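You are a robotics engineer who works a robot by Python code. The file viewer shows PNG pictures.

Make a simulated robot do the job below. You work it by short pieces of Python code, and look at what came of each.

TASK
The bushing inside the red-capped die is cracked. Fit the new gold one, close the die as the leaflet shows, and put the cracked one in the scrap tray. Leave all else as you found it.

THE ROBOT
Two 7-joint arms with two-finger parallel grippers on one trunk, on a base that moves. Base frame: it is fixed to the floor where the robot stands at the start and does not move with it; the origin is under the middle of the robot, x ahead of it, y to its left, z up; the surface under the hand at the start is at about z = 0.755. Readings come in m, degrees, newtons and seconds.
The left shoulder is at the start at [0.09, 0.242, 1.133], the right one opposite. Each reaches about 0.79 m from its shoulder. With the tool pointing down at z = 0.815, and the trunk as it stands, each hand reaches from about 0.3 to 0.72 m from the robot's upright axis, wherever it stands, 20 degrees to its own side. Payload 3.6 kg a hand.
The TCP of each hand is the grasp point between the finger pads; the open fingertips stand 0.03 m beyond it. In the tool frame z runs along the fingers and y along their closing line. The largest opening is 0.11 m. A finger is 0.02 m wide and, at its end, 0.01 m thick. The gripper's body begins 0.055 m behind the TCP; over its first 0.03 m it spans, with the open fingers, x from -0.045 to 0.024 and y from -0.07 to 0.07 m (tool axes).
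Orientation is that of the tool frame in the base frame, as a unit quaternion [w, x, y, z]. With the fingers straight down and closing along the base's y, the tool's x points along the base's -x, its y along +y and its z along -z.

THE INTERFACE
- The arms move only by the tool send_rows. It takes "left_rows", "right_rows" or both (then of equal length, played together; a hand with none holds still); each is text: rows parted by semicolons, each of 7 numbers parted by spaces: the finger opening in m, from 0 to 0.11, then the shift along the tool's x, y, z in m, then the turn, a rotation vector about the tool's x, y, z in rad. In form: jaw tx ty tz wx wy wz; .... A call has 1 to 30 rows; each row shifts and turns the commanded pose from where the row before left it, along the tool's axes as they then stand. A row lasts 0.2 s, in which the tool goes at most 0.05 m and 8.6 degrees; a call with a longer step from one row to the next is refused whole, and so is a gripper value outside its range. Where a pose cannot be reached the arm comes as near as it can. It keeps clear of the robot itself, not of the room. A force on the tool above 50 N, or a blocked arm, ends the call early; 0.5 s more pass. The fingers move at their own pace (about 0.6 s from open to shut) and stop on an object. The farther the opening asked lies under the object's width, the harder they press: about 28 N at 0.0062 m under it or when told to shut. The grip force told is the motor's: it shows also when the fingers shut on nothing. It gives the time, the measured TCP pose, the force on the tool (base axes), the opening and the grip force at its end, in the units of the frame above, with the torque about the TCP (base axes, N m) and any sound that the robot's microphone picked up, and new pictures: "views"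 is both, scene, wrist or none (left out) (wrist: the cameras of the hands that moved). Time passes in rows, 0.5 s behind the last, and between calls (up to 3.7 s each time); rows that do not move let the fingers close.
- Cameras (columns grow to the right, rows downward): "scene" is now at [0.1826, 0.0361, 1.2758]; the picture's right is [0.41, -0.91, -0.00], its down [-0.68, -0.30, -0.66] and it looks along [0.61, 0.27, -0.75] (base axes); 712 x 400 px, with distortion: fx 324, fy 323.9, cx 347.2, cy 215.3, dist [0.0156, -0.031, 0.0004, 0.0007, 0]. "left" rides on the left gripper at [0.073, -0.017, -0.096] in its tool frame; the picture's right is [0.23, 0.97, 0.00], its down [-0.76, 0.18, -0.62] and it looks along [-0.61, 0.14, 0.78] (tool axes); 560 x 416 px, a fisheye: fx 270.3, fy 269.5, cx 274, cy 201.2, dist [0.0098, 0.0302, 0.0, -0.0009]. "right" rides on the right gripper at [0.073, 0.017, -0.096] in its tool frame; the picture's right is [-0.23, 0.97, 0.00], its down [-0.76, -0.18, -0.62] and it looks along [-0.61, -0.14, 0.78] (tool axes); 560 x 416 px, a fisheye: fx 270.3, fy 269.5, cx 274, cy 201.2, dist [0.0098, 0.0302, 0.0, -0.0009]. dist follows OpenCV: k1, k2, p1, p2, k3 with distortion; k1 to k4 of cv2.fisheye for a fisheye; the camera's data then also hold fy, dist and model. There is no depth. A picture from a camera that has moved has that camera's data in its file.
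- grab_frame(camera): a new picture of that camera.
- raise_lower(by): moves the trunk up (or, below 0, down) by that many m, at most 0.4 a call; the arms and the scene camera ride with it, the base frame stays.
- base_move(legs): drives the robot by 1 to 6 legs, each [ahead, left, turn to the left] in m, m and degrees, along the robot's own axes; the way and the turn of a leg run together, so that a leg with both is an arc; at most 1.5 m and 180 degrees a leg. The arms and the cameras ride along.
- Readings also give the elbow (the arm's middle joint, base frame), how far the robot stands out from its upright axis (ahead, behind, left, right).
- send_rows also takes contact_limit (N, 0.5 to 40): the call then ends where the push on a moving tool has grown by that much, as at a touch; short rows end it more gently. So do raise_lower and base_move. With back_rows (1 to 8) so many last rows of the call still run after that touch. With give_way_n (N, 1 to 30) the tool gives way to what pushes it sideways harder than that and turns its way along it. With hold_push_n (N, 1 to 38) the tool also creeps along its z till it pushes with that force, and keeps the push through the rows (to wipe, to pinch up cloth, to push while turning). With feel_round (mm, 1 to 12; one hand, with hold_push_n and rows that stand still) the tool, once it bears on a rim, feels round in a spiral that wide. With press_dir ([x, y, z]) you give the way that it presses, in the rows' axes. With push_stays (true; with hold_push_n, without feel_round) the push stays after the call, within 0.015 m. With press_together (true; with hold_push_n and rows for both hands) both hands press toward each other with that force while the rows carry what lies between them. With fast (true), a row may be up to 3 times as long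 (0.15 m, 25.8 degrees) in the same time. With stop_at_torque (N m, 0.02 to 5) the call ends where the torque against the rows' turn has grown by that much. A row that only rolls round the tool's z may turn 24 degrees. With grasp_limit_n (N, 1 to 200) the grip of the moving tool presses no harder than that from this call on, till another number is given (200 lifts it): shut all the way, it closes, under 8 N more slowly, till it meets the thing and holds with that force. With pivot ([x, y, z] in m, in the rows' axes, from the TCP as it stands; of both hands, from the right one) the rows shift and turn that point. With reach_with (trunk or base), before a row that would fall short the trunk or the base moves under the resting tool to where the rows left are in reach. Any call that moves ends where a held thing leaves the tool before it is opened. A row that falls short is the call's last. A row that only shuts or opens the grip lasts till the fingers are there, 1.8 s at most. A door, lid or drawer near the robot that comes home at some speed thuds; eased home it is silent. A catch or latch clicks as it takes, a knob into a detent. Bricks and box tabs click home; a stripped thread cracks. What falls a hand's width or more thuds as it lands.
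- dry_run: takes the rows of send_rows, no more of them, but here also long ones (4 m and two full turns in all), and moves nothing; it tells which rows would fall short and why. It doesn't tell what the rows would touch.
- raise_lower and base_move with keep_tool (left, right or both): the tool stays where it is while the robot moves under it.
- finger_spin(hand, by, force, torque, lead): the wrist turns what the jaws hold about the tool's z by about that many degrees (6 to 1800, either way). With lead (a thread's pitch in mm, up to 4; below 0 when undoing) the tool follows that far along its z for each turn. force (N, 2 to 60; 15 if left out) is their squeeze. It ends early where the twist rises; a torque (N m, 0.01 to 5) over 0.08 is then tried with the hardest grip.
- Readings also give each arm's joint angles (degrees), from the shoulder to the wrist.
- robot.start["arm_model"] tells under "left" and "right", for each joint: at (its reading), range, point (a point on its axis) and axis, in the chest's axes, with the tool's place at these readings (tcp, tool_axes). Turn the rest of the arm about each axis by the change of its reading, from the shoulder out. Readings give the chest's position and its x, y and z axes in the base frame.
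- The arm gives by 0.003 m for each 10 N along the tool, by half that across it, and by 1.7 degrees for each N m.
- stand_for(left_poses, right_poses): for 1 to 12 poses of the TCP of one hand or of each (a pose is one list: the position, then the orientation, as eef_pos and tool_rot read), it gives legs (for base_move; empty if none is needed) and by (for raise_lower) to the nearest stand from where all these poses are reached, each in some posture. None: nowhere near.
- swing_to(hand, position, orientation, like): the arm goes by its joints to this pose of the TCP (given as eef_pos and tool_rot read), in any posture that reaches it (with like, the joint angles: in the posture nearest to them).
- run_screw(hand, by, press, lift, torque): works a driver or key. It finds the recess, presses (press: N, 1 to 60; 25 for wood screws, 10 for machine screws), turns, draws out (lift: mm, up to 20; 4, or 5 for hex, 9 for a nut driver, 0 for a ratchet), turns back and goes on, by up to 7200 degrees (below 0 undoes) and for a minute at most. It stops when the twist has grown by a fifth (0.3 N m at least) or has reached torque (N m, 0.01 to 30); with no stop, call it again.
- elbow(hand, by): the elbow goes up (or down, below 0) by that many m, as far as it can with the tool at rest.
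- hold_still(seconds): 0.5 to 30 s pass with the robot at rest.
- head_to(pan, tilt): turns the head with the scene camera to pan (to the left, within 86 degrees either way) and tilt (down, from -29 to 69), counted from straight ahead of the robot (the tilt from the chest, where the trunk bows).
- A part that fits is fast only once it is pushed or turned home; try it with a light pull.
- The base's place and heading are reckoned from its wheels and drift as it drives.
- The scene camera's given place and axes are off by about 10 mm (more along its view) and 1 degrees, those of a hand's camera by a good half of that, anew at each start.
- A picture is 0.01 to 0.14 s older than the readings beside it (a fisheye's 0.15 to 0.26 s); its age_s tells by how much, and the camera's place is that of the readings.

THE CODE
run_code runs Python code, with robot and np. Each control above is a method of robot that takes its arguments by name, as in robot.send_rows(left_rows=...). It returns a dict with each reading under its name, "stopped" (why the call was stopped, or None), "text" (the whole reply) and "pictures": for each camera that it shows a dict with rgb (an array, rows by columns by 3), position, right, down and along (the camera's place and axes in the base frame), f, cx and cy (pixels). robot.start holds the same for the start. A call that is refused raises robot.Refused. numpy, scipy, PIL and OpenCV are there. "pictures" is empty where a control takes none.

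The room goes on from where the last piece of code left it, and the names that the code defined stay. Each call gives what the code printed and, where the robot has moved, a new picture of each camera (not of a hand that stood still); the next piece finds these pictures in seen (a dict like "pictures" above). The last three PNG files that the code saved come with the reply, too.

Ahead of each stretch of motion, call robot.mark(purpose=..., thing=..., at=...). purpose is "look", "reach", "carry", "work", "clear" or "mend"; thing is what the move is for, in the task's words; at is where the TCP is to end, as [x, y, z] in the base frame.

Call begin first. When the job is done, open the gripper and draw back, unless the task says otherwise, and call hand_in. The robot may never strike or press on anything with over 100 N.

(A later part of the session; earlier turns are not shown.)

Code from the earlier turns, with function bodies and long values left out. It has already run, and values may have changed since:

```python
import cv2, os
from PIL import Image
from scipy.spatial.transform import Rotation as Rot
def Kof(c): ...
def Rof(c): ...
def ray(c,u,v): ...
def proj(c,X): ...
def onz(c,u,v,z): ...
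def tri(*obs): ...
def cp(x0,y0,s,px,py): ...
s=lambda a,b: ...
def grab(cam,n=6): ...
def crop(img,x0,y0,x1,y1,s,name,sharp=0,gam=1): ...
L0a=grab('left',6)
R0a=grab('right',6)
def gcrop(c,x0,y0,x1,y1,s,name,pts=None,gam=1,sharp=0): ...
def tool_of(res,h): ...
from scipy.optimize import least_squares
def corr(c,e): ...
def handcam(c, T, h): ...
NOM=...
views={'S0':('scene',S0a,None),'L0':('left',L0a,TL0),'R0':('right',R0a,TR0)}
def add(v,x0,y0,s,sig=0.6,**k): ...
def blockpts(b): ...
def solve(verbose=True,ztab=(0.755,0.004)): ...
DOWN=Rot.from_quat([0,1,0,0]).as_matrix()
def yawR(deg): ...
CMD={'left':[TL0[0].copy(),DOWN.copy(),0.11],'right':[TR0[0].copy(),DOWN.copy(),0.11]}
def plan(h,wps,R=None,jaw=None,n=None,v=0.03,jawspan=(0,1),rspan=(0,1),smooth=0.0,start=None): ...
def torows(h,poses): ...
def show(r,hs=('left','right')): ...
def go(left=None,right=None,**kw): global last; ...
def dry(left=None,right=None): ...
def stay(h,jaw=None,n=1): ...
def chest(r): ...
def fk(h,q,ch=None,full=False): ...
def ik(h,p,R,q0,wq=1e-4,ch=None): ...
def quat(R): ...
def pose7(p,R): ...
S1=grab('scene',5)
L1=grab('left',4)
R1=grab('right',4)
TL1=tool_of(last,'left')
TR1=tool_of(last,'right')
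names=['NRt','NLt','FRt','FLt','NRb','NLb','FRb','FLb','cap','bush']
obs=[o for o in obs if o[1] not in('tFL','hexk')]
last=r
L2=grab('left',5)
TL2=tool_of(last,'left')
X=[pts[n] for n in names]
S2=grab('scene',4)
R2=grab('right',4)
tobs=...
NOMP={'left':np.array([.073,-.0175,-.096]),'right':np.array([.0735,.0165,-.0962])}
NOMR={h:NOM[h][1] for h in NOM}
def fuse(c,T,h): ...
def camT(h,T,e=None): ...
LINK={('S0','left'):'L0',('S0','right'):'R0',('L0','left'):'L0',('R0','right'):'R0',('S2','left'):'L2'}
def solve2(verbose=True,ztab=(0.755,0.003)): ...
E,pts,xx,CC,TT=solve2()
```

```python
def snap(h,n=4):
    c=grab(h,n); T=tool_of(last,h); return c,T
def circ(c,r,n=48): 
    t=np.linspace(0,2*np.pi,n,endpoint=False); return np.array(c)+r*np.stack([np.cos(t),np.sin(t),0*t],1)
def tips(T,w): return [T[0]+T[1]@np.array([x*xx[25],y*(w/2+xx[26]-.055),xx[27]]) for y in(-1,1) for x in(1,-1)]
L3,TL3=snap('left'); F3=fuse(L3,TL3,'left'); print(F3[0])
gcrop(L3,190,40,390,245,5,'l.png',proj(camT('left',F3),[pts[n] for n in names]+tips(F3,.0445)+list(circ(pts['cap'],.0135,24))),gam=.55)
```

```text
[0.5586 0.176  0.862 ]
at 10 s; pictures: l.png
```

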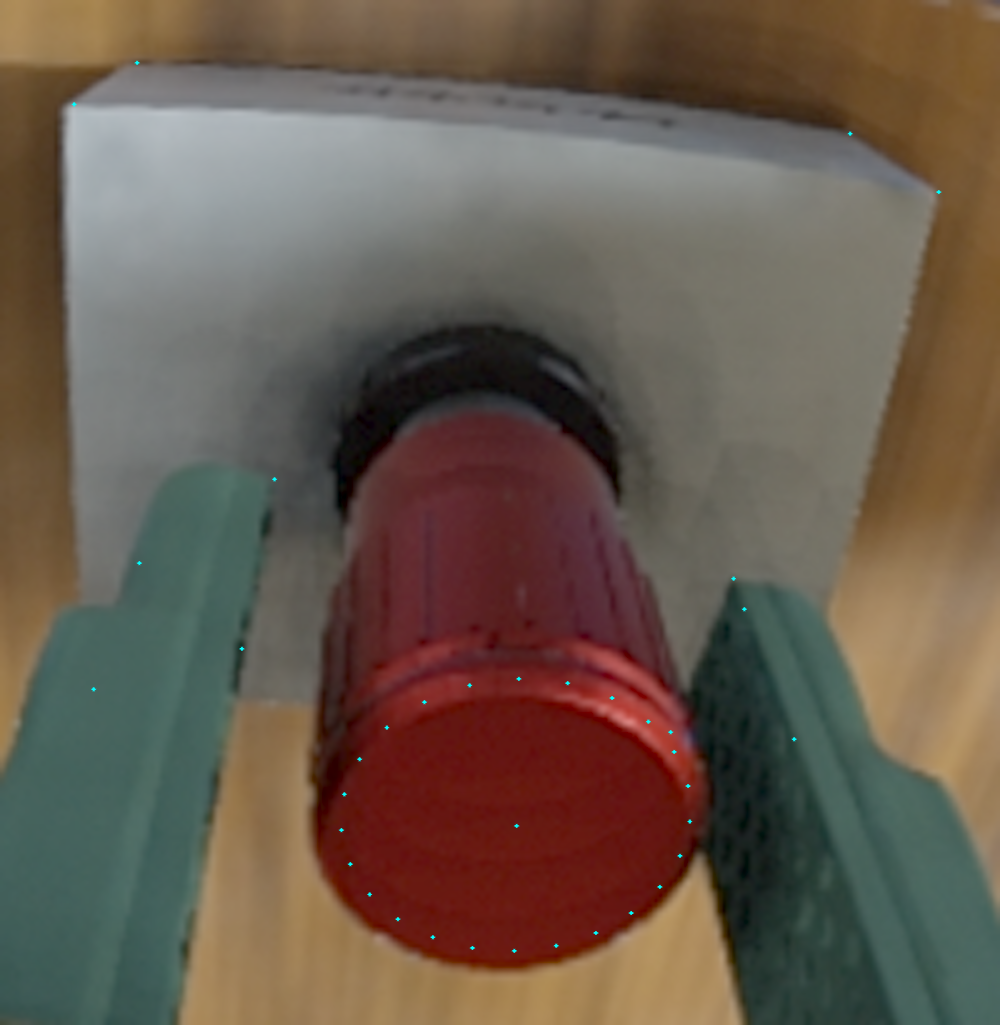

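```python
views['L3']=('left',L3,TL3)
add('L3',190,40,5,cap=(509,832),NRt=(64,106),NLt=(939,194),NLb=(850,133),NRb=(131,64))
E,pts,xx,CC,TT=solve2()
d=pts['cap']-TT['L3'][0]; print('cap - tool',d)
tg=CMD['left'][0]+[d[0],d[1],0]
r=go(left=plan('left',[tg],jaw=0.036,n=2)+[[tg,DOWN,0.0]]*3,grasp_limit_n=20)
```

```text
cost 28.692301747388225
{'scene': array([ 0.0052,  0.0054,  0.0087,  0.0037, -0.0117, -0.0076]), 'left': array([-0.0062, -0.0002,  0.0117, -0.0012,  0.0028,  0.0006]), 'right': array([-0.0007, -0.0008,  0.0111, -0.0028,  0.0132, -0.0008])}
block [0.5565 0.176  0.1451 0.0792 0.0991 0.7591 0.7961] tip [0.0097 0.0557 0.0295] drift [0.0013 0.0002 0.0011]
bush [0.6185 0.086  0.7681]
cap [0.5564 0.176  0.8691]
lfL [0.7272 0.4378 0.7634]
tFR [0.5546 0.4501 0.782 ]
tNL [0.49   0.5335 0.7798]
tNR [0.4921 0.4518 0.7764]
tabL [0.404  0.8438 0.7592]
{'L0': array([0.4431, 0.3351, 1.0184]), 'R0': array([ 0.4945, -0.0255,  0.9902]), 'L1': array([0.5353, 0.4467, 1.0192]), 'R1': array([ 0.4966, -0.0254,  0.9898]), 'L2': array([0.5551, 0.177 , 0.9646]), 'L3': array([0.5585, 0.1762, 0.8616])}
[('R0', 'lfL', array([-0.2, -1.3]))]
cap - tool [-0.0021 -0.0002  0.0074]
t 11.5 stopped None
left pos [0.5562 0.1763 0.8614] cmd [0.5546 0.1761 0.862 ] rot err [-0.23  0.11  0.  ] F [2.7, -1.2, 1.9] M [0.05, -0.06, 0.03] w 0.0302 g 18.5
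["left joints allow a turn about the tool's z of: [310.0, -90.0]"]
at 12 s; pictures: scene, left
```

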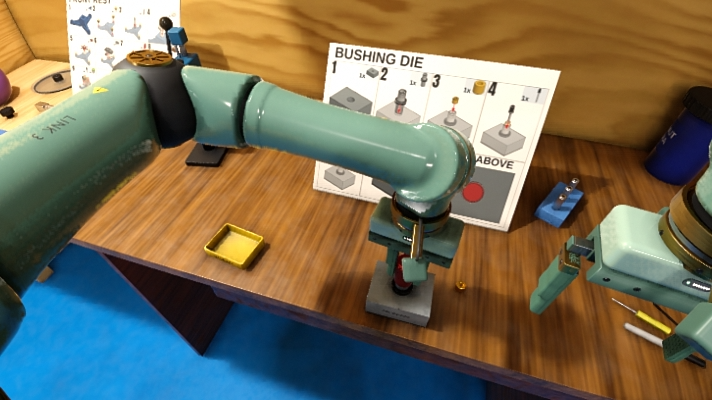

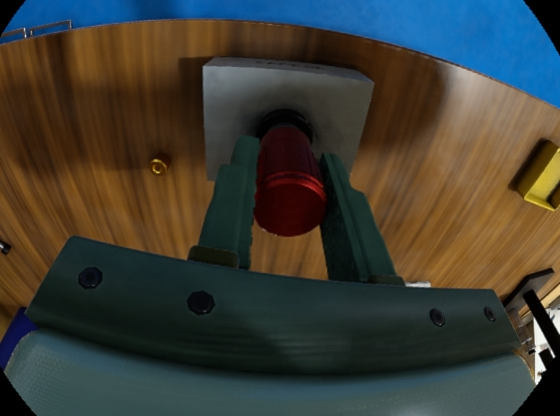

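```python
L4,TL4=snap('left'); CAPGRIP=[CMD['left'][0].copy(),TL4]
robot.mark(purpose="work",thing="red cap of the die",at=[0.556,0.176,0.93])
r=go(left=plan('left',[CMD['left'][0]+[0,0,0.012]],n=4),contact_limit=7)
```

```text
t 12.6 stopped stopped in row 3 (left hand): the force on the tool changed by as much as was asked; the commanded pose now lies on the row's line, as far along as the tool got
left pos [0.5562 0.1763 0.8614] cmd [0.5562 0.1763 0.8614] rot err [-0.11  0.23 -0.11] F [1.0, 0.6, 1.0] M [0.02, -0.03, 0.01] w 0.0301 g 17.9
["left joints allow a turn about the tool's z of: [310.0, -90.0]", "stopped in row 3 (left hand): the force on the tool changed by as much as was asked; the commanded pose now lies on the row's line, as far along as the tool got"]
at 13 s; pictures: scene
```

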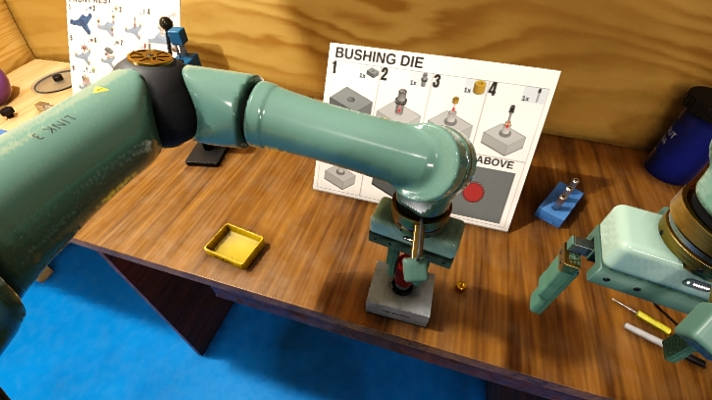

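```python
CMD['left'][0]=CAPGRIP[0].copy()
r=go(left=plan('left',[CMD['left'][0]],R=yawR(20),n=5),stop_at_torque=0.25)
print(r['left_joint angles'],r['left_tool_rot'])
```

```text
t 14.2 stopped None
left pos [0.5563 0.1758 0.8615] cmd [0.5546 0.1761 0.862 ] rot err [-0.11 -0.02 -0.08] F [2.1, 1.5, 1.4] M [0.04, -0.06, -0.08] w 0.0301 g 17.9
["left joints allow a turn about the tool's z of: [330.0, -70.0]"]
[97.4, 23.2, -100.4, 102.6, 112.5, -94.7, 128.7] [0.0, -0.173, 0.985, -0.001]
at 14 s; pictures: scene, left
```

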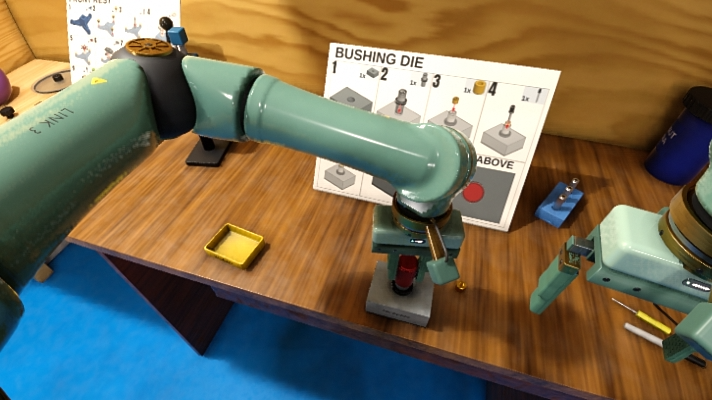

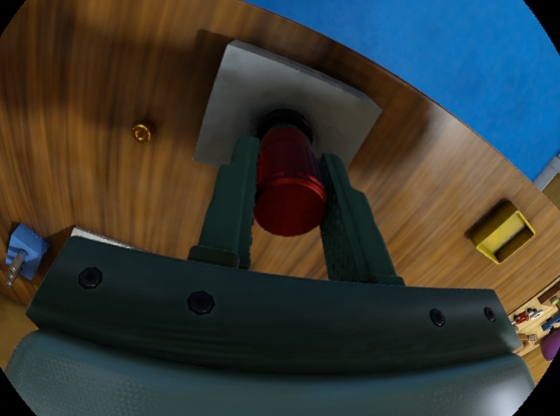

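```python
L5,TL5=snap('left',6)
a=gcrop(L4,235,95,345,245,6,None,gam=.5,sharp=.7);b=gcrop(L5,235,95,345,245,6,None,gam=.5,sharp=.7)
Image.fromarray(np.hstack([a,b])).save('cmp.png')
R5=grab('right',6)
a=gcrop(R2,425,85,505,160,8,None,gam=.6,sharp=.7);b=gcrop(R5,425,85,505,160,8,None,gam=.6,sharp=.7)
Image.fromarray(np.hstack([a,b])).save('cmp2.png')
```

```text
at 14 s; pictures: cmp.png, cmp2.png
```

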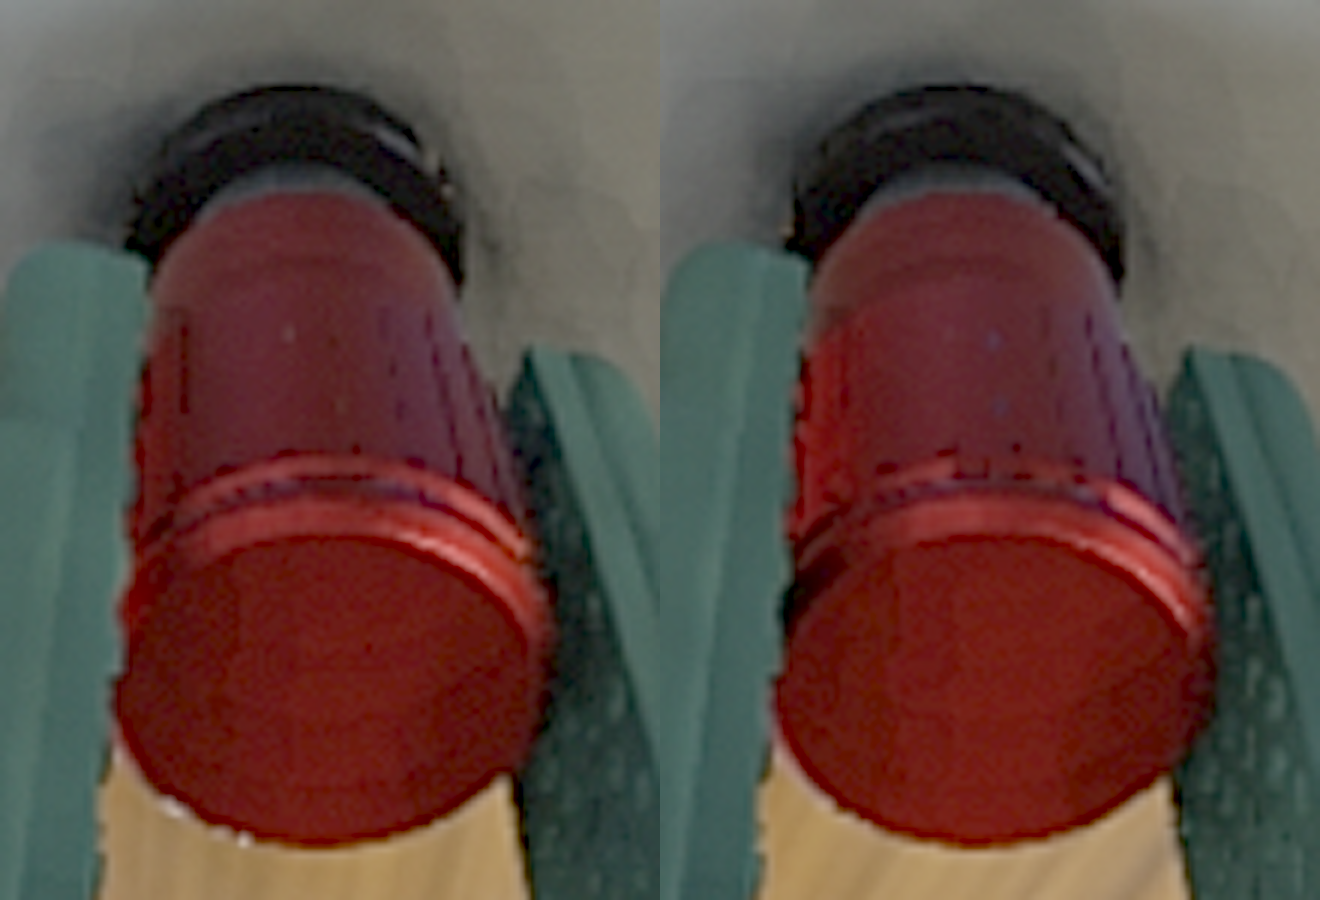

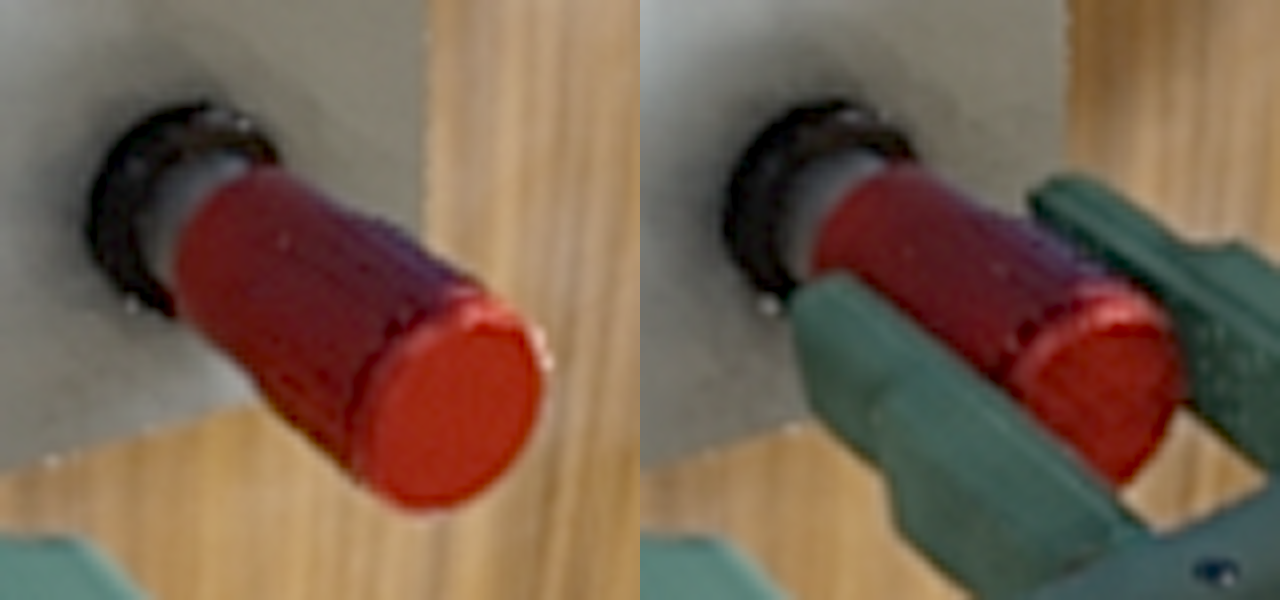

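```python
r=go(left=stay('left')+plan('left',[CMD['left'][0]+[0.0004,0,0.014]],n=4),contact_limit=16,grasp_limit_n=35)
```

```text
t 15.5 stopped stopped in row 4 (left hand): the force on the tool changed by as much as was asked; the commanded pose now lies on the row's line, as far along as the tool got
left pos [0.555  0.1756 0.8631] cmd [0.555  0.1756 0.8631] rot err [-0.15  0.21 -0.08] F [-1.3, 2.4, -2.8] M [0.07, 0.09, 0.01] w 0.0298 g 27.3
["left joints allow a turn about the tool's z of: [330.0, -70.0]", "stopped in row 4 (left hand): the force on the tool changed by as much as was asked; the commanded pose now lies on the row's line, as far along as the tool got"]
at 16 s; pictures: scene
```

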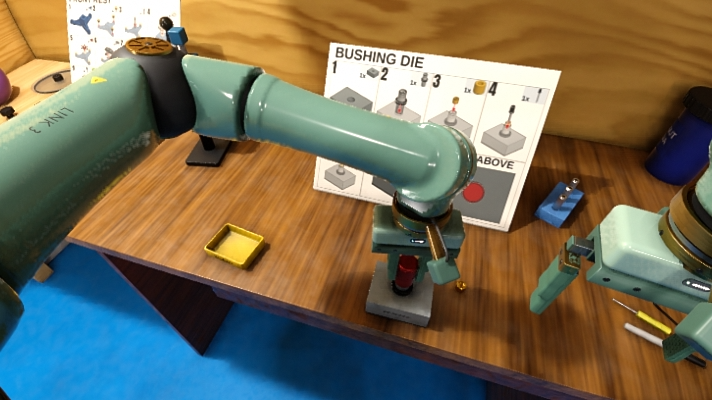

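```python
L6,TL6=snap('left',6);R6=grab('right',6)
def flow(a,b,box,ch=None):
    x0,y0,x1,y1=box
    A=cv2.cvtColor(a['rgb'],cv2.COLOR_RGB2GRAY).astype(np.float32) if ch is None else a['rgb'][...,ch].astype(np.float32)
    B=cv2.cvtColor(b['rgb'],cv2.COLOR_RGB2GRAY).astype(np.float32) if ch is None else b['rgb'][...,ch].astype(np.float32)
    W=np.array([[1,0,x0],[0,1,y0]],np.float32)
    try: cc,W=cv2.findTransformECC(A[y0:y1,x0:x1],B,W,cv2.MOTION_TRANSLATION,(3,100,1e-5),None,1)
    except Exception as e: return None
    return np.round([W[0,2]-x0,W[1,2]-y0,cc],2)
print('R: block corner',flow(R5,R6,(390,72,420,100)),flow(R5,R6,(450,58,485,82)),'collar',flow(R5,R6,(430,94,448,110)),'cap low edge',flow(R5,R6,(446,103,461,117),0),'cap top',flow(R5,R6,(472,118,492,138),0),'table',flow(R5,R6,(300,100,380,170)))
print('L: cap top',flow(L5,L6,(262,165,318,240),0),'collar',flow(L5,L6,(262,103,312,121)),'finger',flow(L5,L6,(225,132,258,175)))
a=gcrop(L5,235,95,345,245,6,None,gam=.5,sharp=.7);b=gcrop(L6,235,95,345,245,6,None,gam=.5,sharp=.7)
Image.fromarray(np.hstack([a,b])).save('cmp.png')
a=gcrop(R5,385,55,505,160,6,None,gam=.6,sharp=.7);b=gcrop(R6,385,55,505,160,6,None,gam=.6,sharp=.7)
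Image.fromarray(np.hstack([a,b])).save('cmp2.png')
```

```text
R: block corner [-0.52  0.17  0.99] [-0.49 -0.41  0.99] collar [-0.24 -0.19  1.  ] cap low edge [-0.26 -0.23  1.  ] cap top [-0.86  0.01  0.97] table [-0.36 -0.13  0.99]
L: cap top [-0.02 -0.85  0.98] collar [-0.53 -0.35  0.99] finger [ 0.36 -0.02  0.96]
at 16 s; pictures: cmp.png, cmp2.png
```

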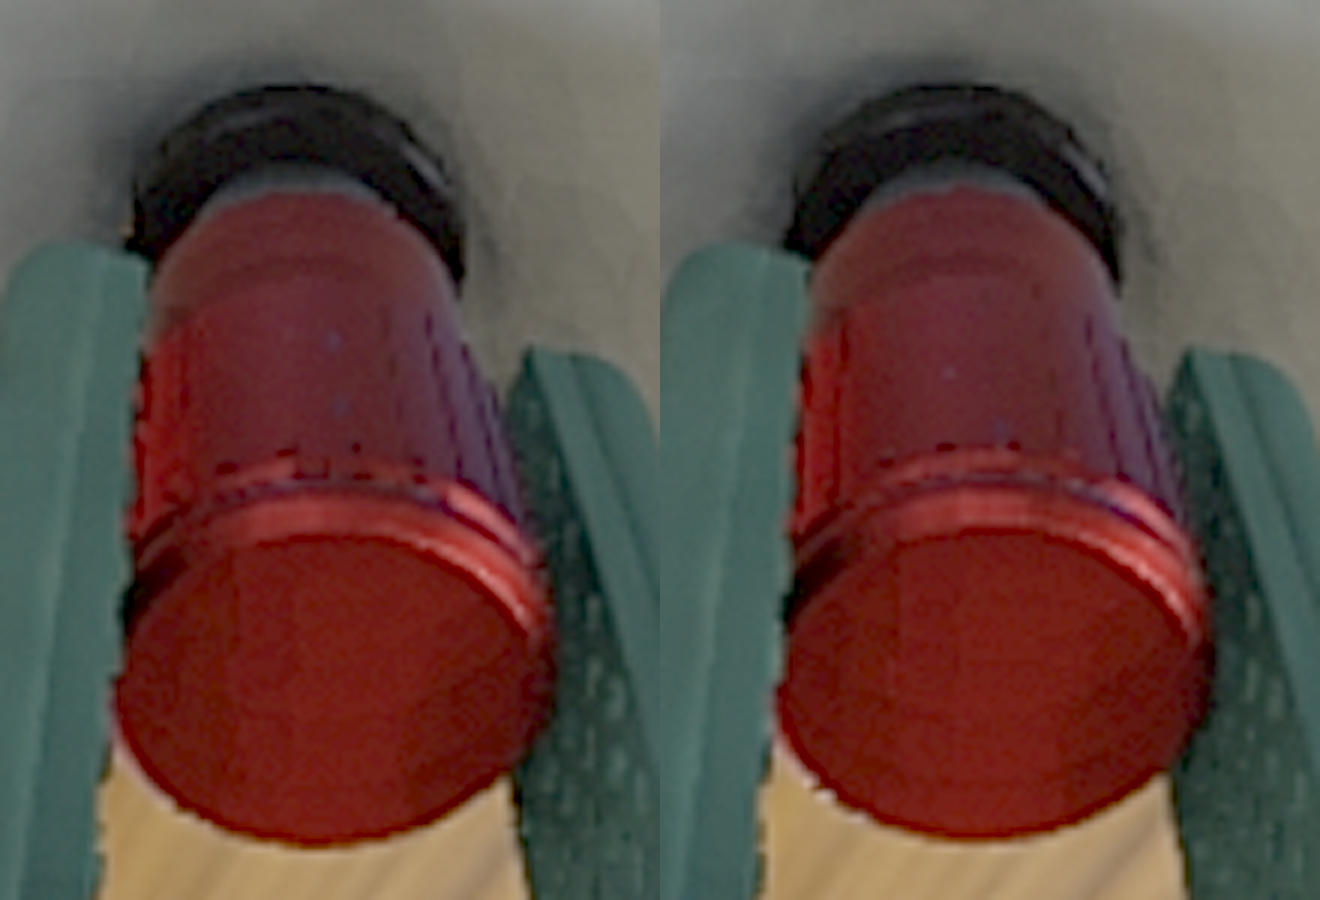

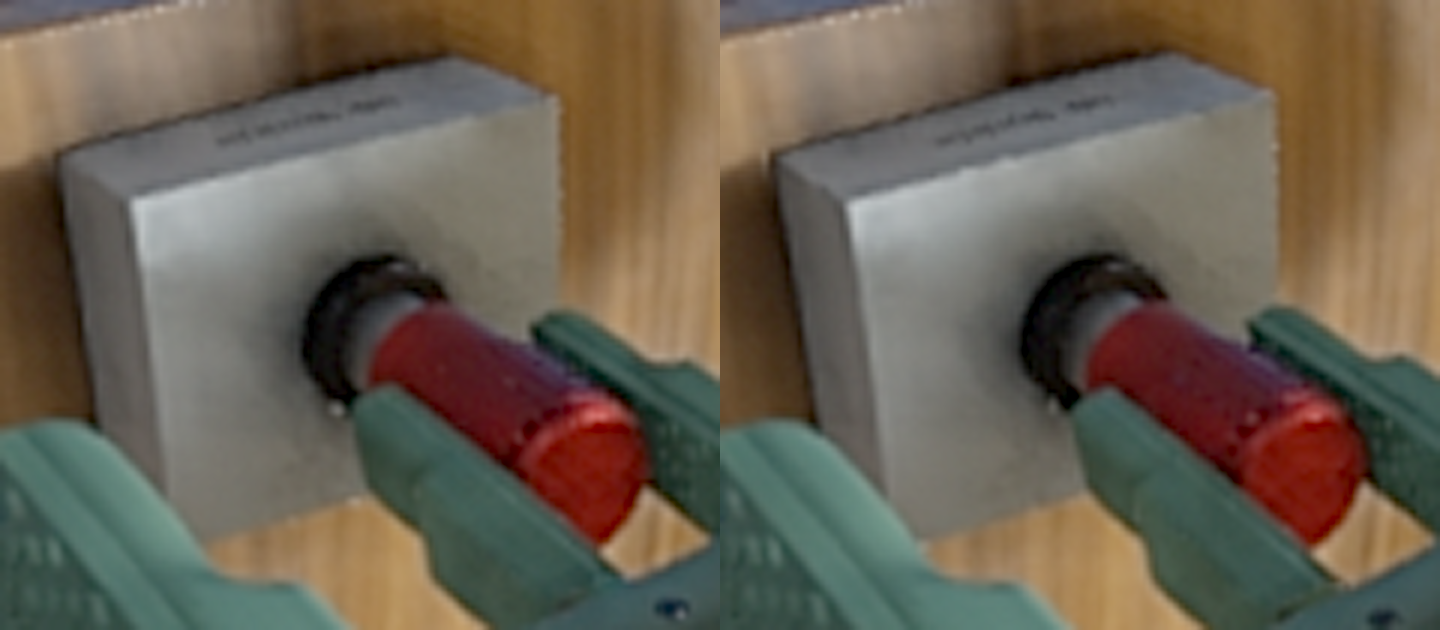

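```python
a=gcrop(S1,318,128,378,198,12,None,gam=1.3,sharp=.6)
b=gcrop(L1,175,190,250,260,12,None,gam=1.0,sharp=.6)[::-1,::-1]
Image.fromarray(np.hstack([a,b])).save('leaf5.png')
gcrop(S1,375,62,555,162,8,'leaf234.png',gam=1.4,sharp=.6)
a=gcrop(R1,490,180,560,270,10,None,gam=1.2,sharp=.6)[::-1,::-1]
Image.fromarray(a).save('leaf5r.png')
```

```text
at 16 s; pictures: leaf5.png, leaf234.png, leaf5r.png
```

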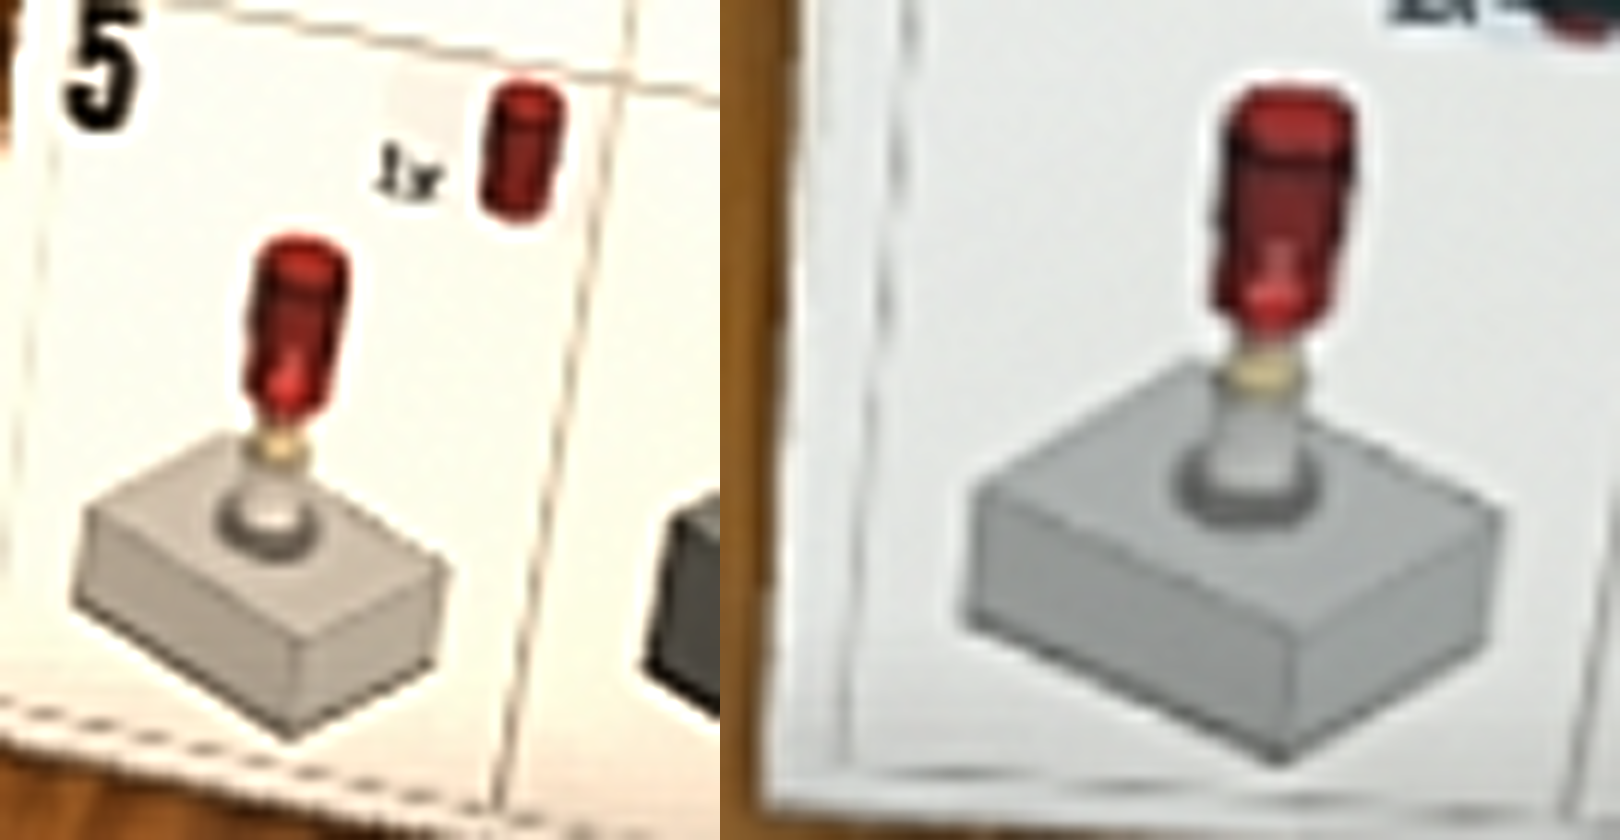

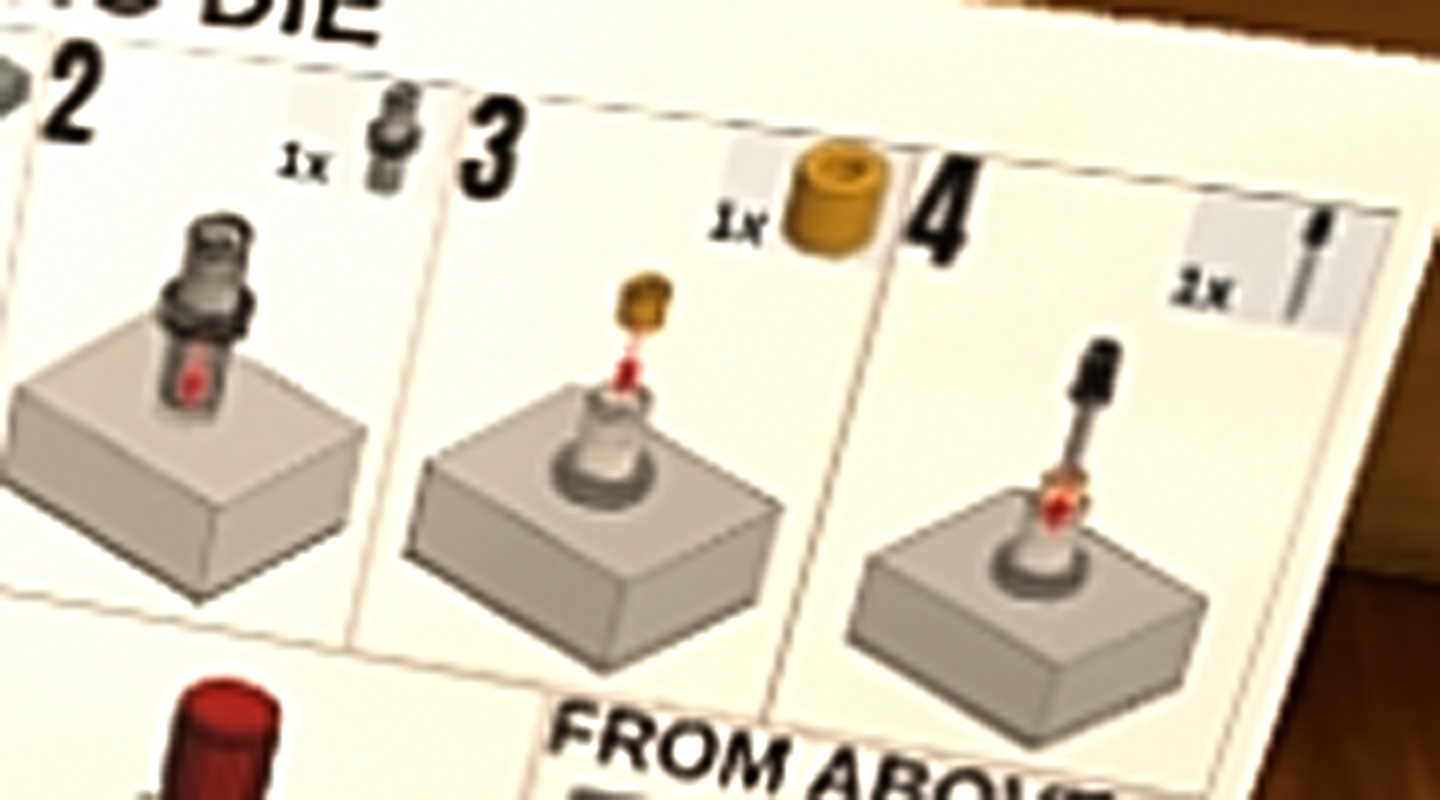

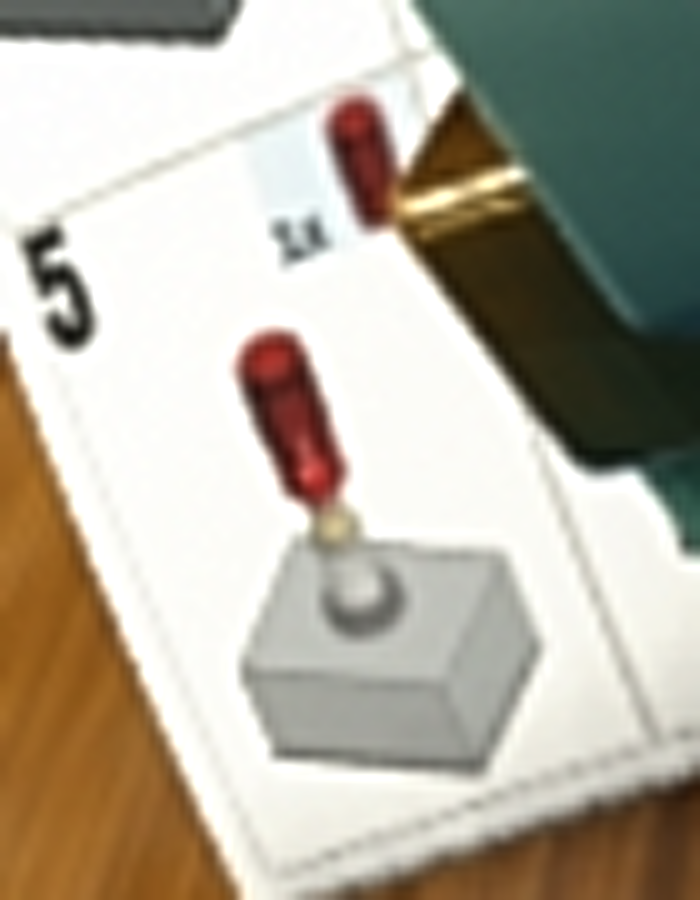

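```python
CMD['left'][0]=np.array([0.5550,0.1761,0.8637])
r=go(left=plan('left',[CMD['left'][0]],R=yawR(80),n=6)+[[CMD['left'][0].copy(),yawR(80),0.0]]*3,stop_at_torque=0.3)
print(r['text'])
```

```text
t 17.5 stopped None
left pos [0.5557 0.1753 0.8628] cmd [0.555  0.1761 0.8637] rot err [-0.07  0.09  0.43] F [3.6, -2.5, 1.8] M [-0.18, 0.1, 0.0] w 0.0299 g 26.8
["left joints allow a turn about the tool's z of: [360.0, -10.0]"]
time_s: 17.5
left_eef_pos: [0.5557, 0.1753, 0.8628]
left_tool_rot: [-0.001, -0.646, 0.764, 0.0]
left_contact_force: [3.6, -2.5, 1.8]
left_mean force: [3.94, -1.21, 1.38]
left_moment: [-0.18, 0.1, 0.0]
left_gripper_width: 0.0299
left_grasp_force: 26.8
left_joint angles: [123.8, 10.2, -133.4, 102.8, 123.7, -57.2, 172.5]
left_elbow: [0.4765, 0.3894, 1.2338]
right_eef_pos: [0.4964, -0.0254, 0.9887]
right_tool_rot: [-0.001, 0.001, 1.0, 0.001]
right_contact_force: [-0.5, 0.0, 0.6]
right_mean force: [-0.4, -0.11, 0.15]
right_moment: [0.0, 0.0, 0.03]
right_gripper_width: 0.1102
right_grasp_force: 0.1
right_joint angles: [124.7, 38.5, -106.5, 124.1, -103.9, 94.3, -126.8]
right_elbow: [0.4274, -0.3018, 1.2288]
left joints allow a turn about the tool's z of: [360.0, -10.0]
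trunk travel left (down, up): [-0.251, 0.512]
robot x, y, heading: [0.0919, 0.1144, 0.1]
stands out: [0.523, 0.328, 0.341, 0.482]
chest position: [0.1649, 0.1112, 1.1369]
chest axes: [[0.9806, -0.0011, -0.1962], [0.0012, 1.0, 0.0002], [0.1962, -0.0004, 0.9806]]
head pan, tilt: [24.0, 48.3]
at 17 s; pictures: scene, left
```

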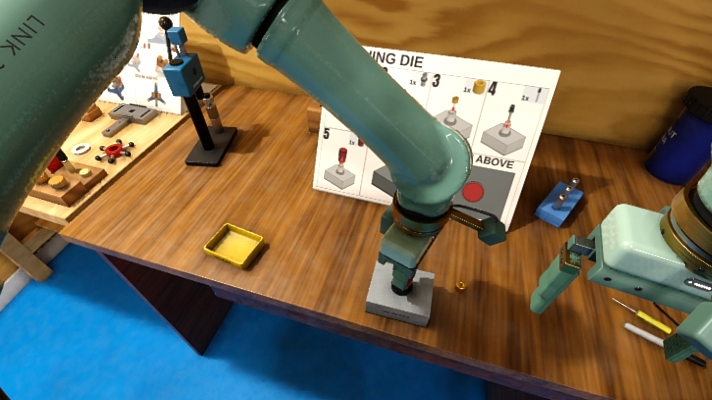

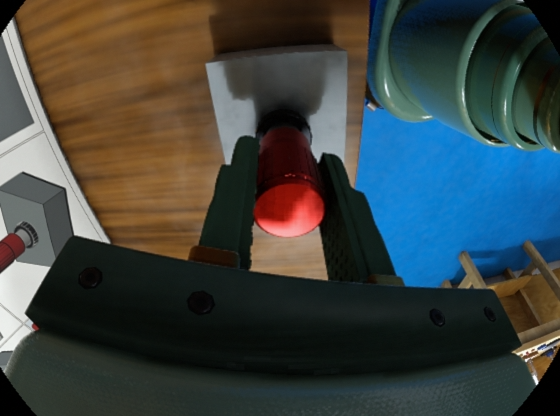

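```python
L7,TL7=snap('left',6)
I0=(np.zeros(3),np.eye(3))
def toolcam(h): return camT(h,I0)
def capfit(c,name=None,z0=-0.007):
    im=c['rgb'].astype(float); red=im[...,0]-0.5*(im[...,1]+im[...,2])
    return red
cL=toolcam('left')
def circT(c,r,n=36):
    t=np.linspace(0,2*np.pi,n,endpoint=False); return np.array(c)+r*np.stack([np.cos(t),np.sin(t),0*t],1)
pp=proj(cL,np.vstack([circT([0,0,-0.0065],.0143),circT([0,0,0.066],.0175,24)]))
a=gcrop(L6,235,95,345,245,6,None,pp,gam=.5,sharp=.5);b=gcrop(L7,235,95,345,245,6,None,pp,gam=.5,sharp=.5)
Image.fromarray(np.hstack([a,b])).save('cmp.png')
F7=fuse(L7,TL7,'left');print(F7[0])
gcrop(L7,190,30,370,200,6,'l.png',proj(camT('left',F7),[pts[n] for n in names]),gam=.6)
```

```text
[0.5556 0.1753 0.8631]
at 17 s; pictures: cmp.png, l.png
```

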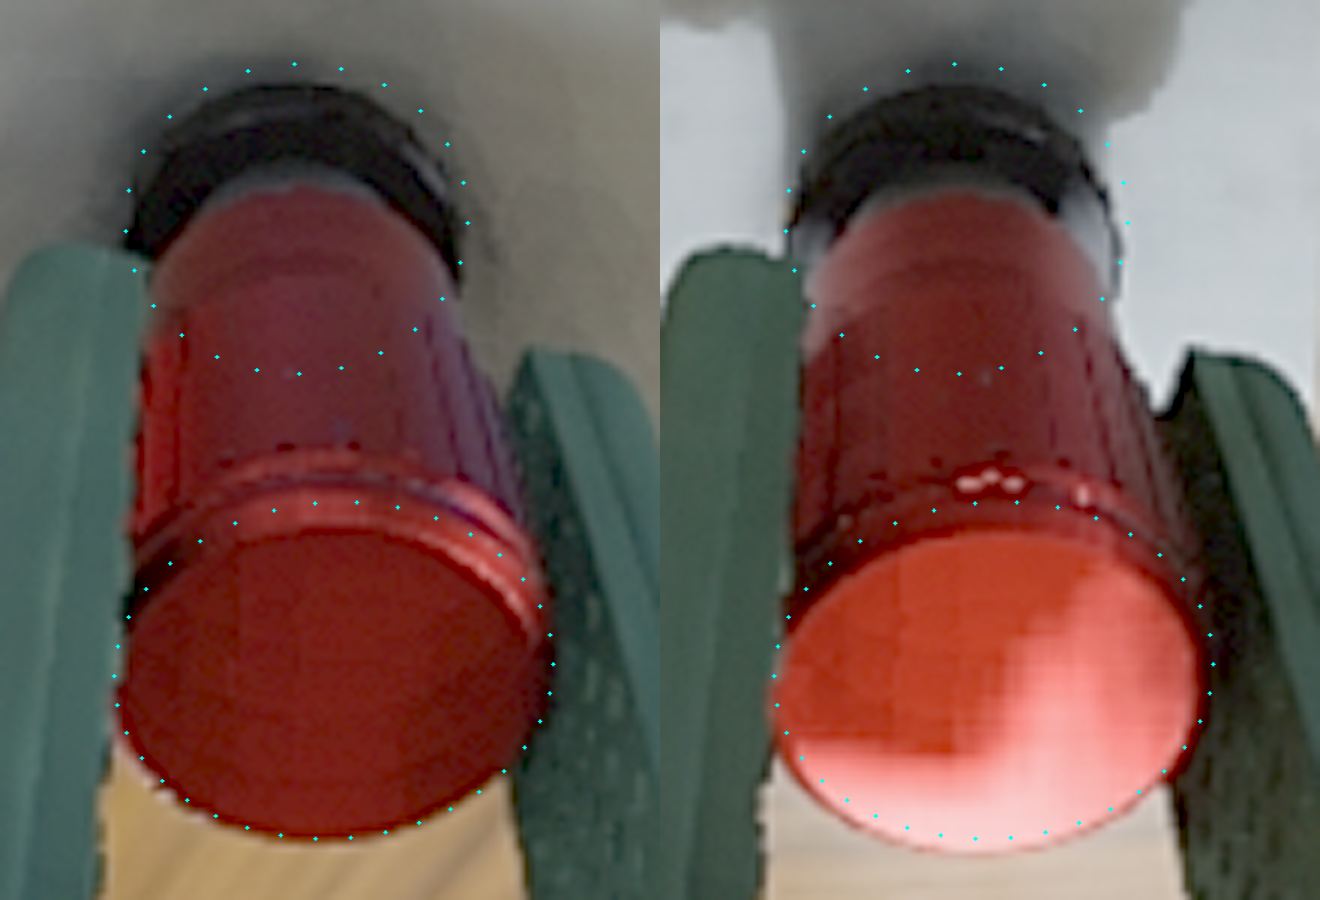

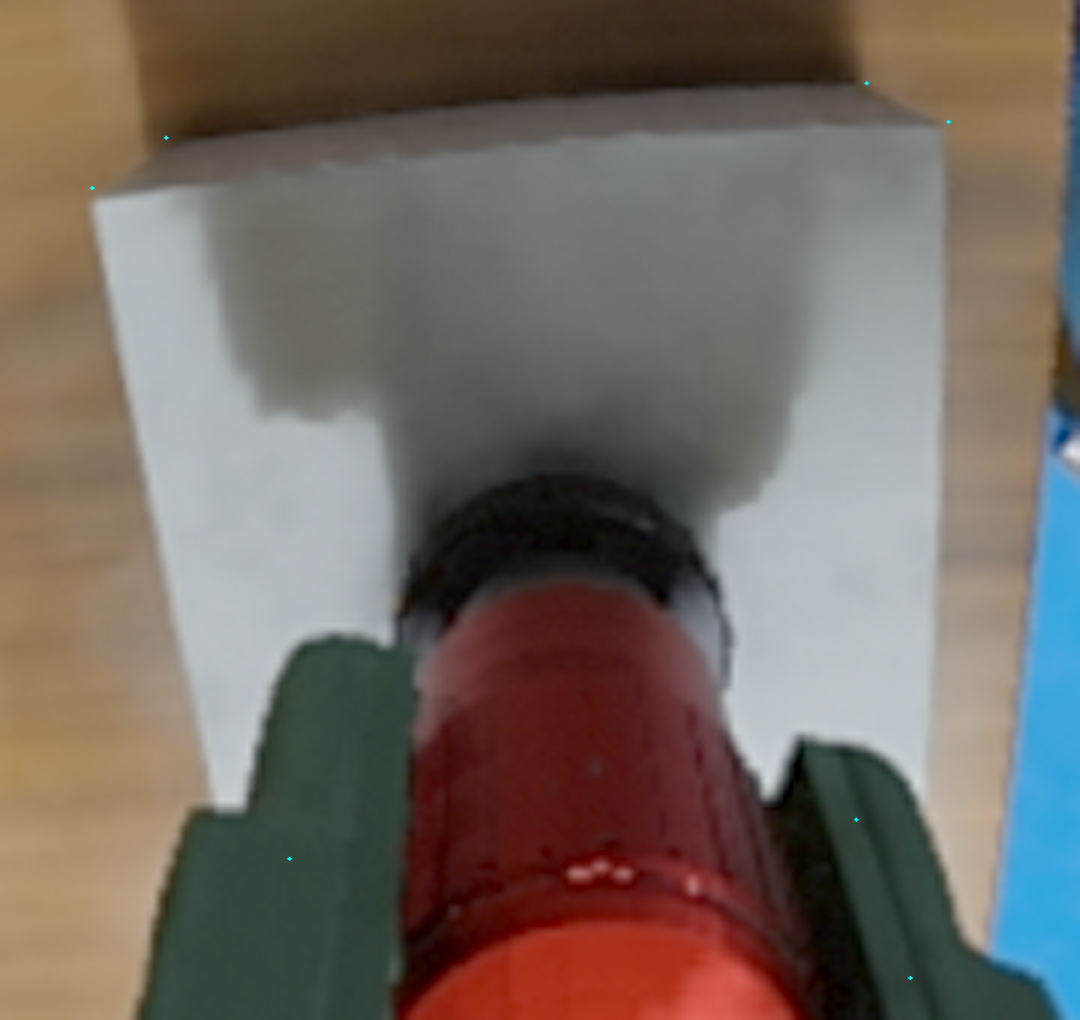

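```python
r=go(left=plan('left',[CMD['left'][0]+[0.0007,0.0004,0]],n=1))
r=robot.finger_spin(hand='left',by=-720,force=15,lead=-2.0); last=r
print(r['text'])
```

```text
t 17.7 stopped None
left pos [0.5557 0.1753 0.8628] cmd [0.5557 0.1765 0.8637] rot err [-0.07  0.09  0.43] F [4.4, -1.6, 0.7] M [-0.17, 0.09, -0.02] w 0.0299 g 26.7
["left joints allow a turn about the tool's z of: [360.0, -10.0]"]
time_s: 81.9
left_eef_pos: [0.5559, 0.176, 0.867]
left_tool_rot: [-0.007, 0.764, 0.645, 0.002]
left_contact_force: [0.8, -0.3, -0.1]
left_mean force: [0.02, 0.37, 0.18]
left_moment: [0.01, 0.01, -0.03]
left_gripper_width: 0.0469
left_grasp_force: 0.0
left_joint angles: [99.3, 22.4, -101.7, 102.4, 114.1, -94.5, 9.3]
left_elbow: [0.4843, 0.4436, 1.1204]
right_eef_pos: [0.4963, -0.0251, 0.9884]
right_tool_rot: [-0.001, 0.0, 1.0, 0.001]
right_contact_force: [1.0, 0.4, 0.1]
right_mean force: [-0.11, -0.37, -0.12]
right_moment: [0.04, -0.01, 0.01]
right_gripper_width: 0.1102
right_grasp_force: 0.1
right_joint angles: [124.6, 38.4, -106.5, 124.1, -103.9, 94.3, -126.8]
right_elbow: [0.4274, -0.3018, 1.2288]
trunk travel left (down, up): [-0.25, 0.513]
robot x, y, heading: [0.0919, 0.1145, 0.1]
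stands out: [0.523, 0.328, 0.396, 0.482]
chest position: [0.1648, 0.1114, 1.137]
chest axes: [[0.9806, -0.0009, -0.196], [0.0009, 1.0, 0.0], [0.196, -0.0002, 0.9806]]
head pan, tilt: [24.0, 48.3]
fingers rolled: -720.0
strokes: 6
at 82 s; pictures: scene, left
```

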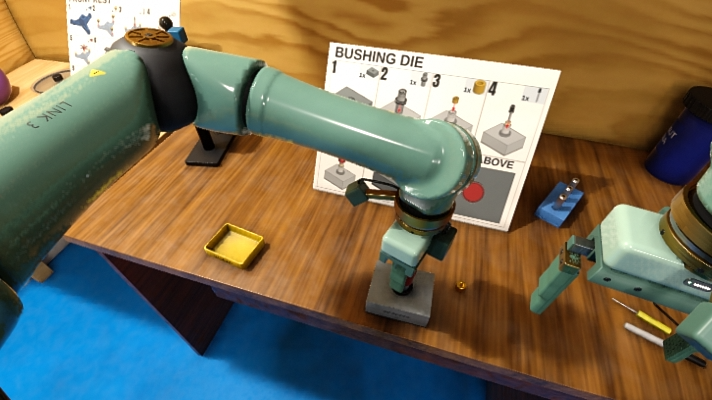

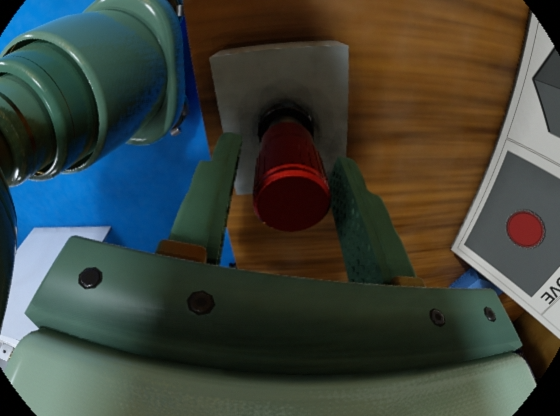

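```python
L8,TL8=snap('left',6);R8=grab('right',6);S8=grab('scene',4)
a=gcrop(L3,235,95,345,245,6,None,pp,gam=.5,sharp=.5);b=gcrop(L8,235,95,345,245,6,None,pp,gam=.5,sharp=.5)
Image.fromarray(np.hstack([a,b])).save('cmp.png')
a=gcrop(R2,385,55,505,160,6,None,gam=.6,sharp=.7);b=gcrop(R8,385,55,505,160,6,None,gam=.6,sharp=.7)
Image.fromarray(np.hstack([a,b])).save('cmp2.png')
print('R: block corner',flow(R2,R8,(390,72,420,100)),flow(R2,R8,(450,58,485,82)),'collar',flow(R2,R8,(430,94,448,110)),'cap low edge',flow(R2,R8,(446,103,461,117),0),'table',flow(R2,R8,(300,100,380,170)))
Rc=corr(R2,E['right']); print(proj(Rc,[[.5564,.176,.813],[.5564,.176,.814]]))
```

```text
R: block corner [0.54 0.15 0.88] [-3.72 -1.44  0.8 ] collar [-0.23 -0.53  1.  ] cap low edge [1.05 0.34 0.96] table [-0.35 -0.52  0.55]
[[453.6242 114.6441]
 [454.0772 114.967 ]]
at 82 s; pictures: cmp.png, cmp2.png
```

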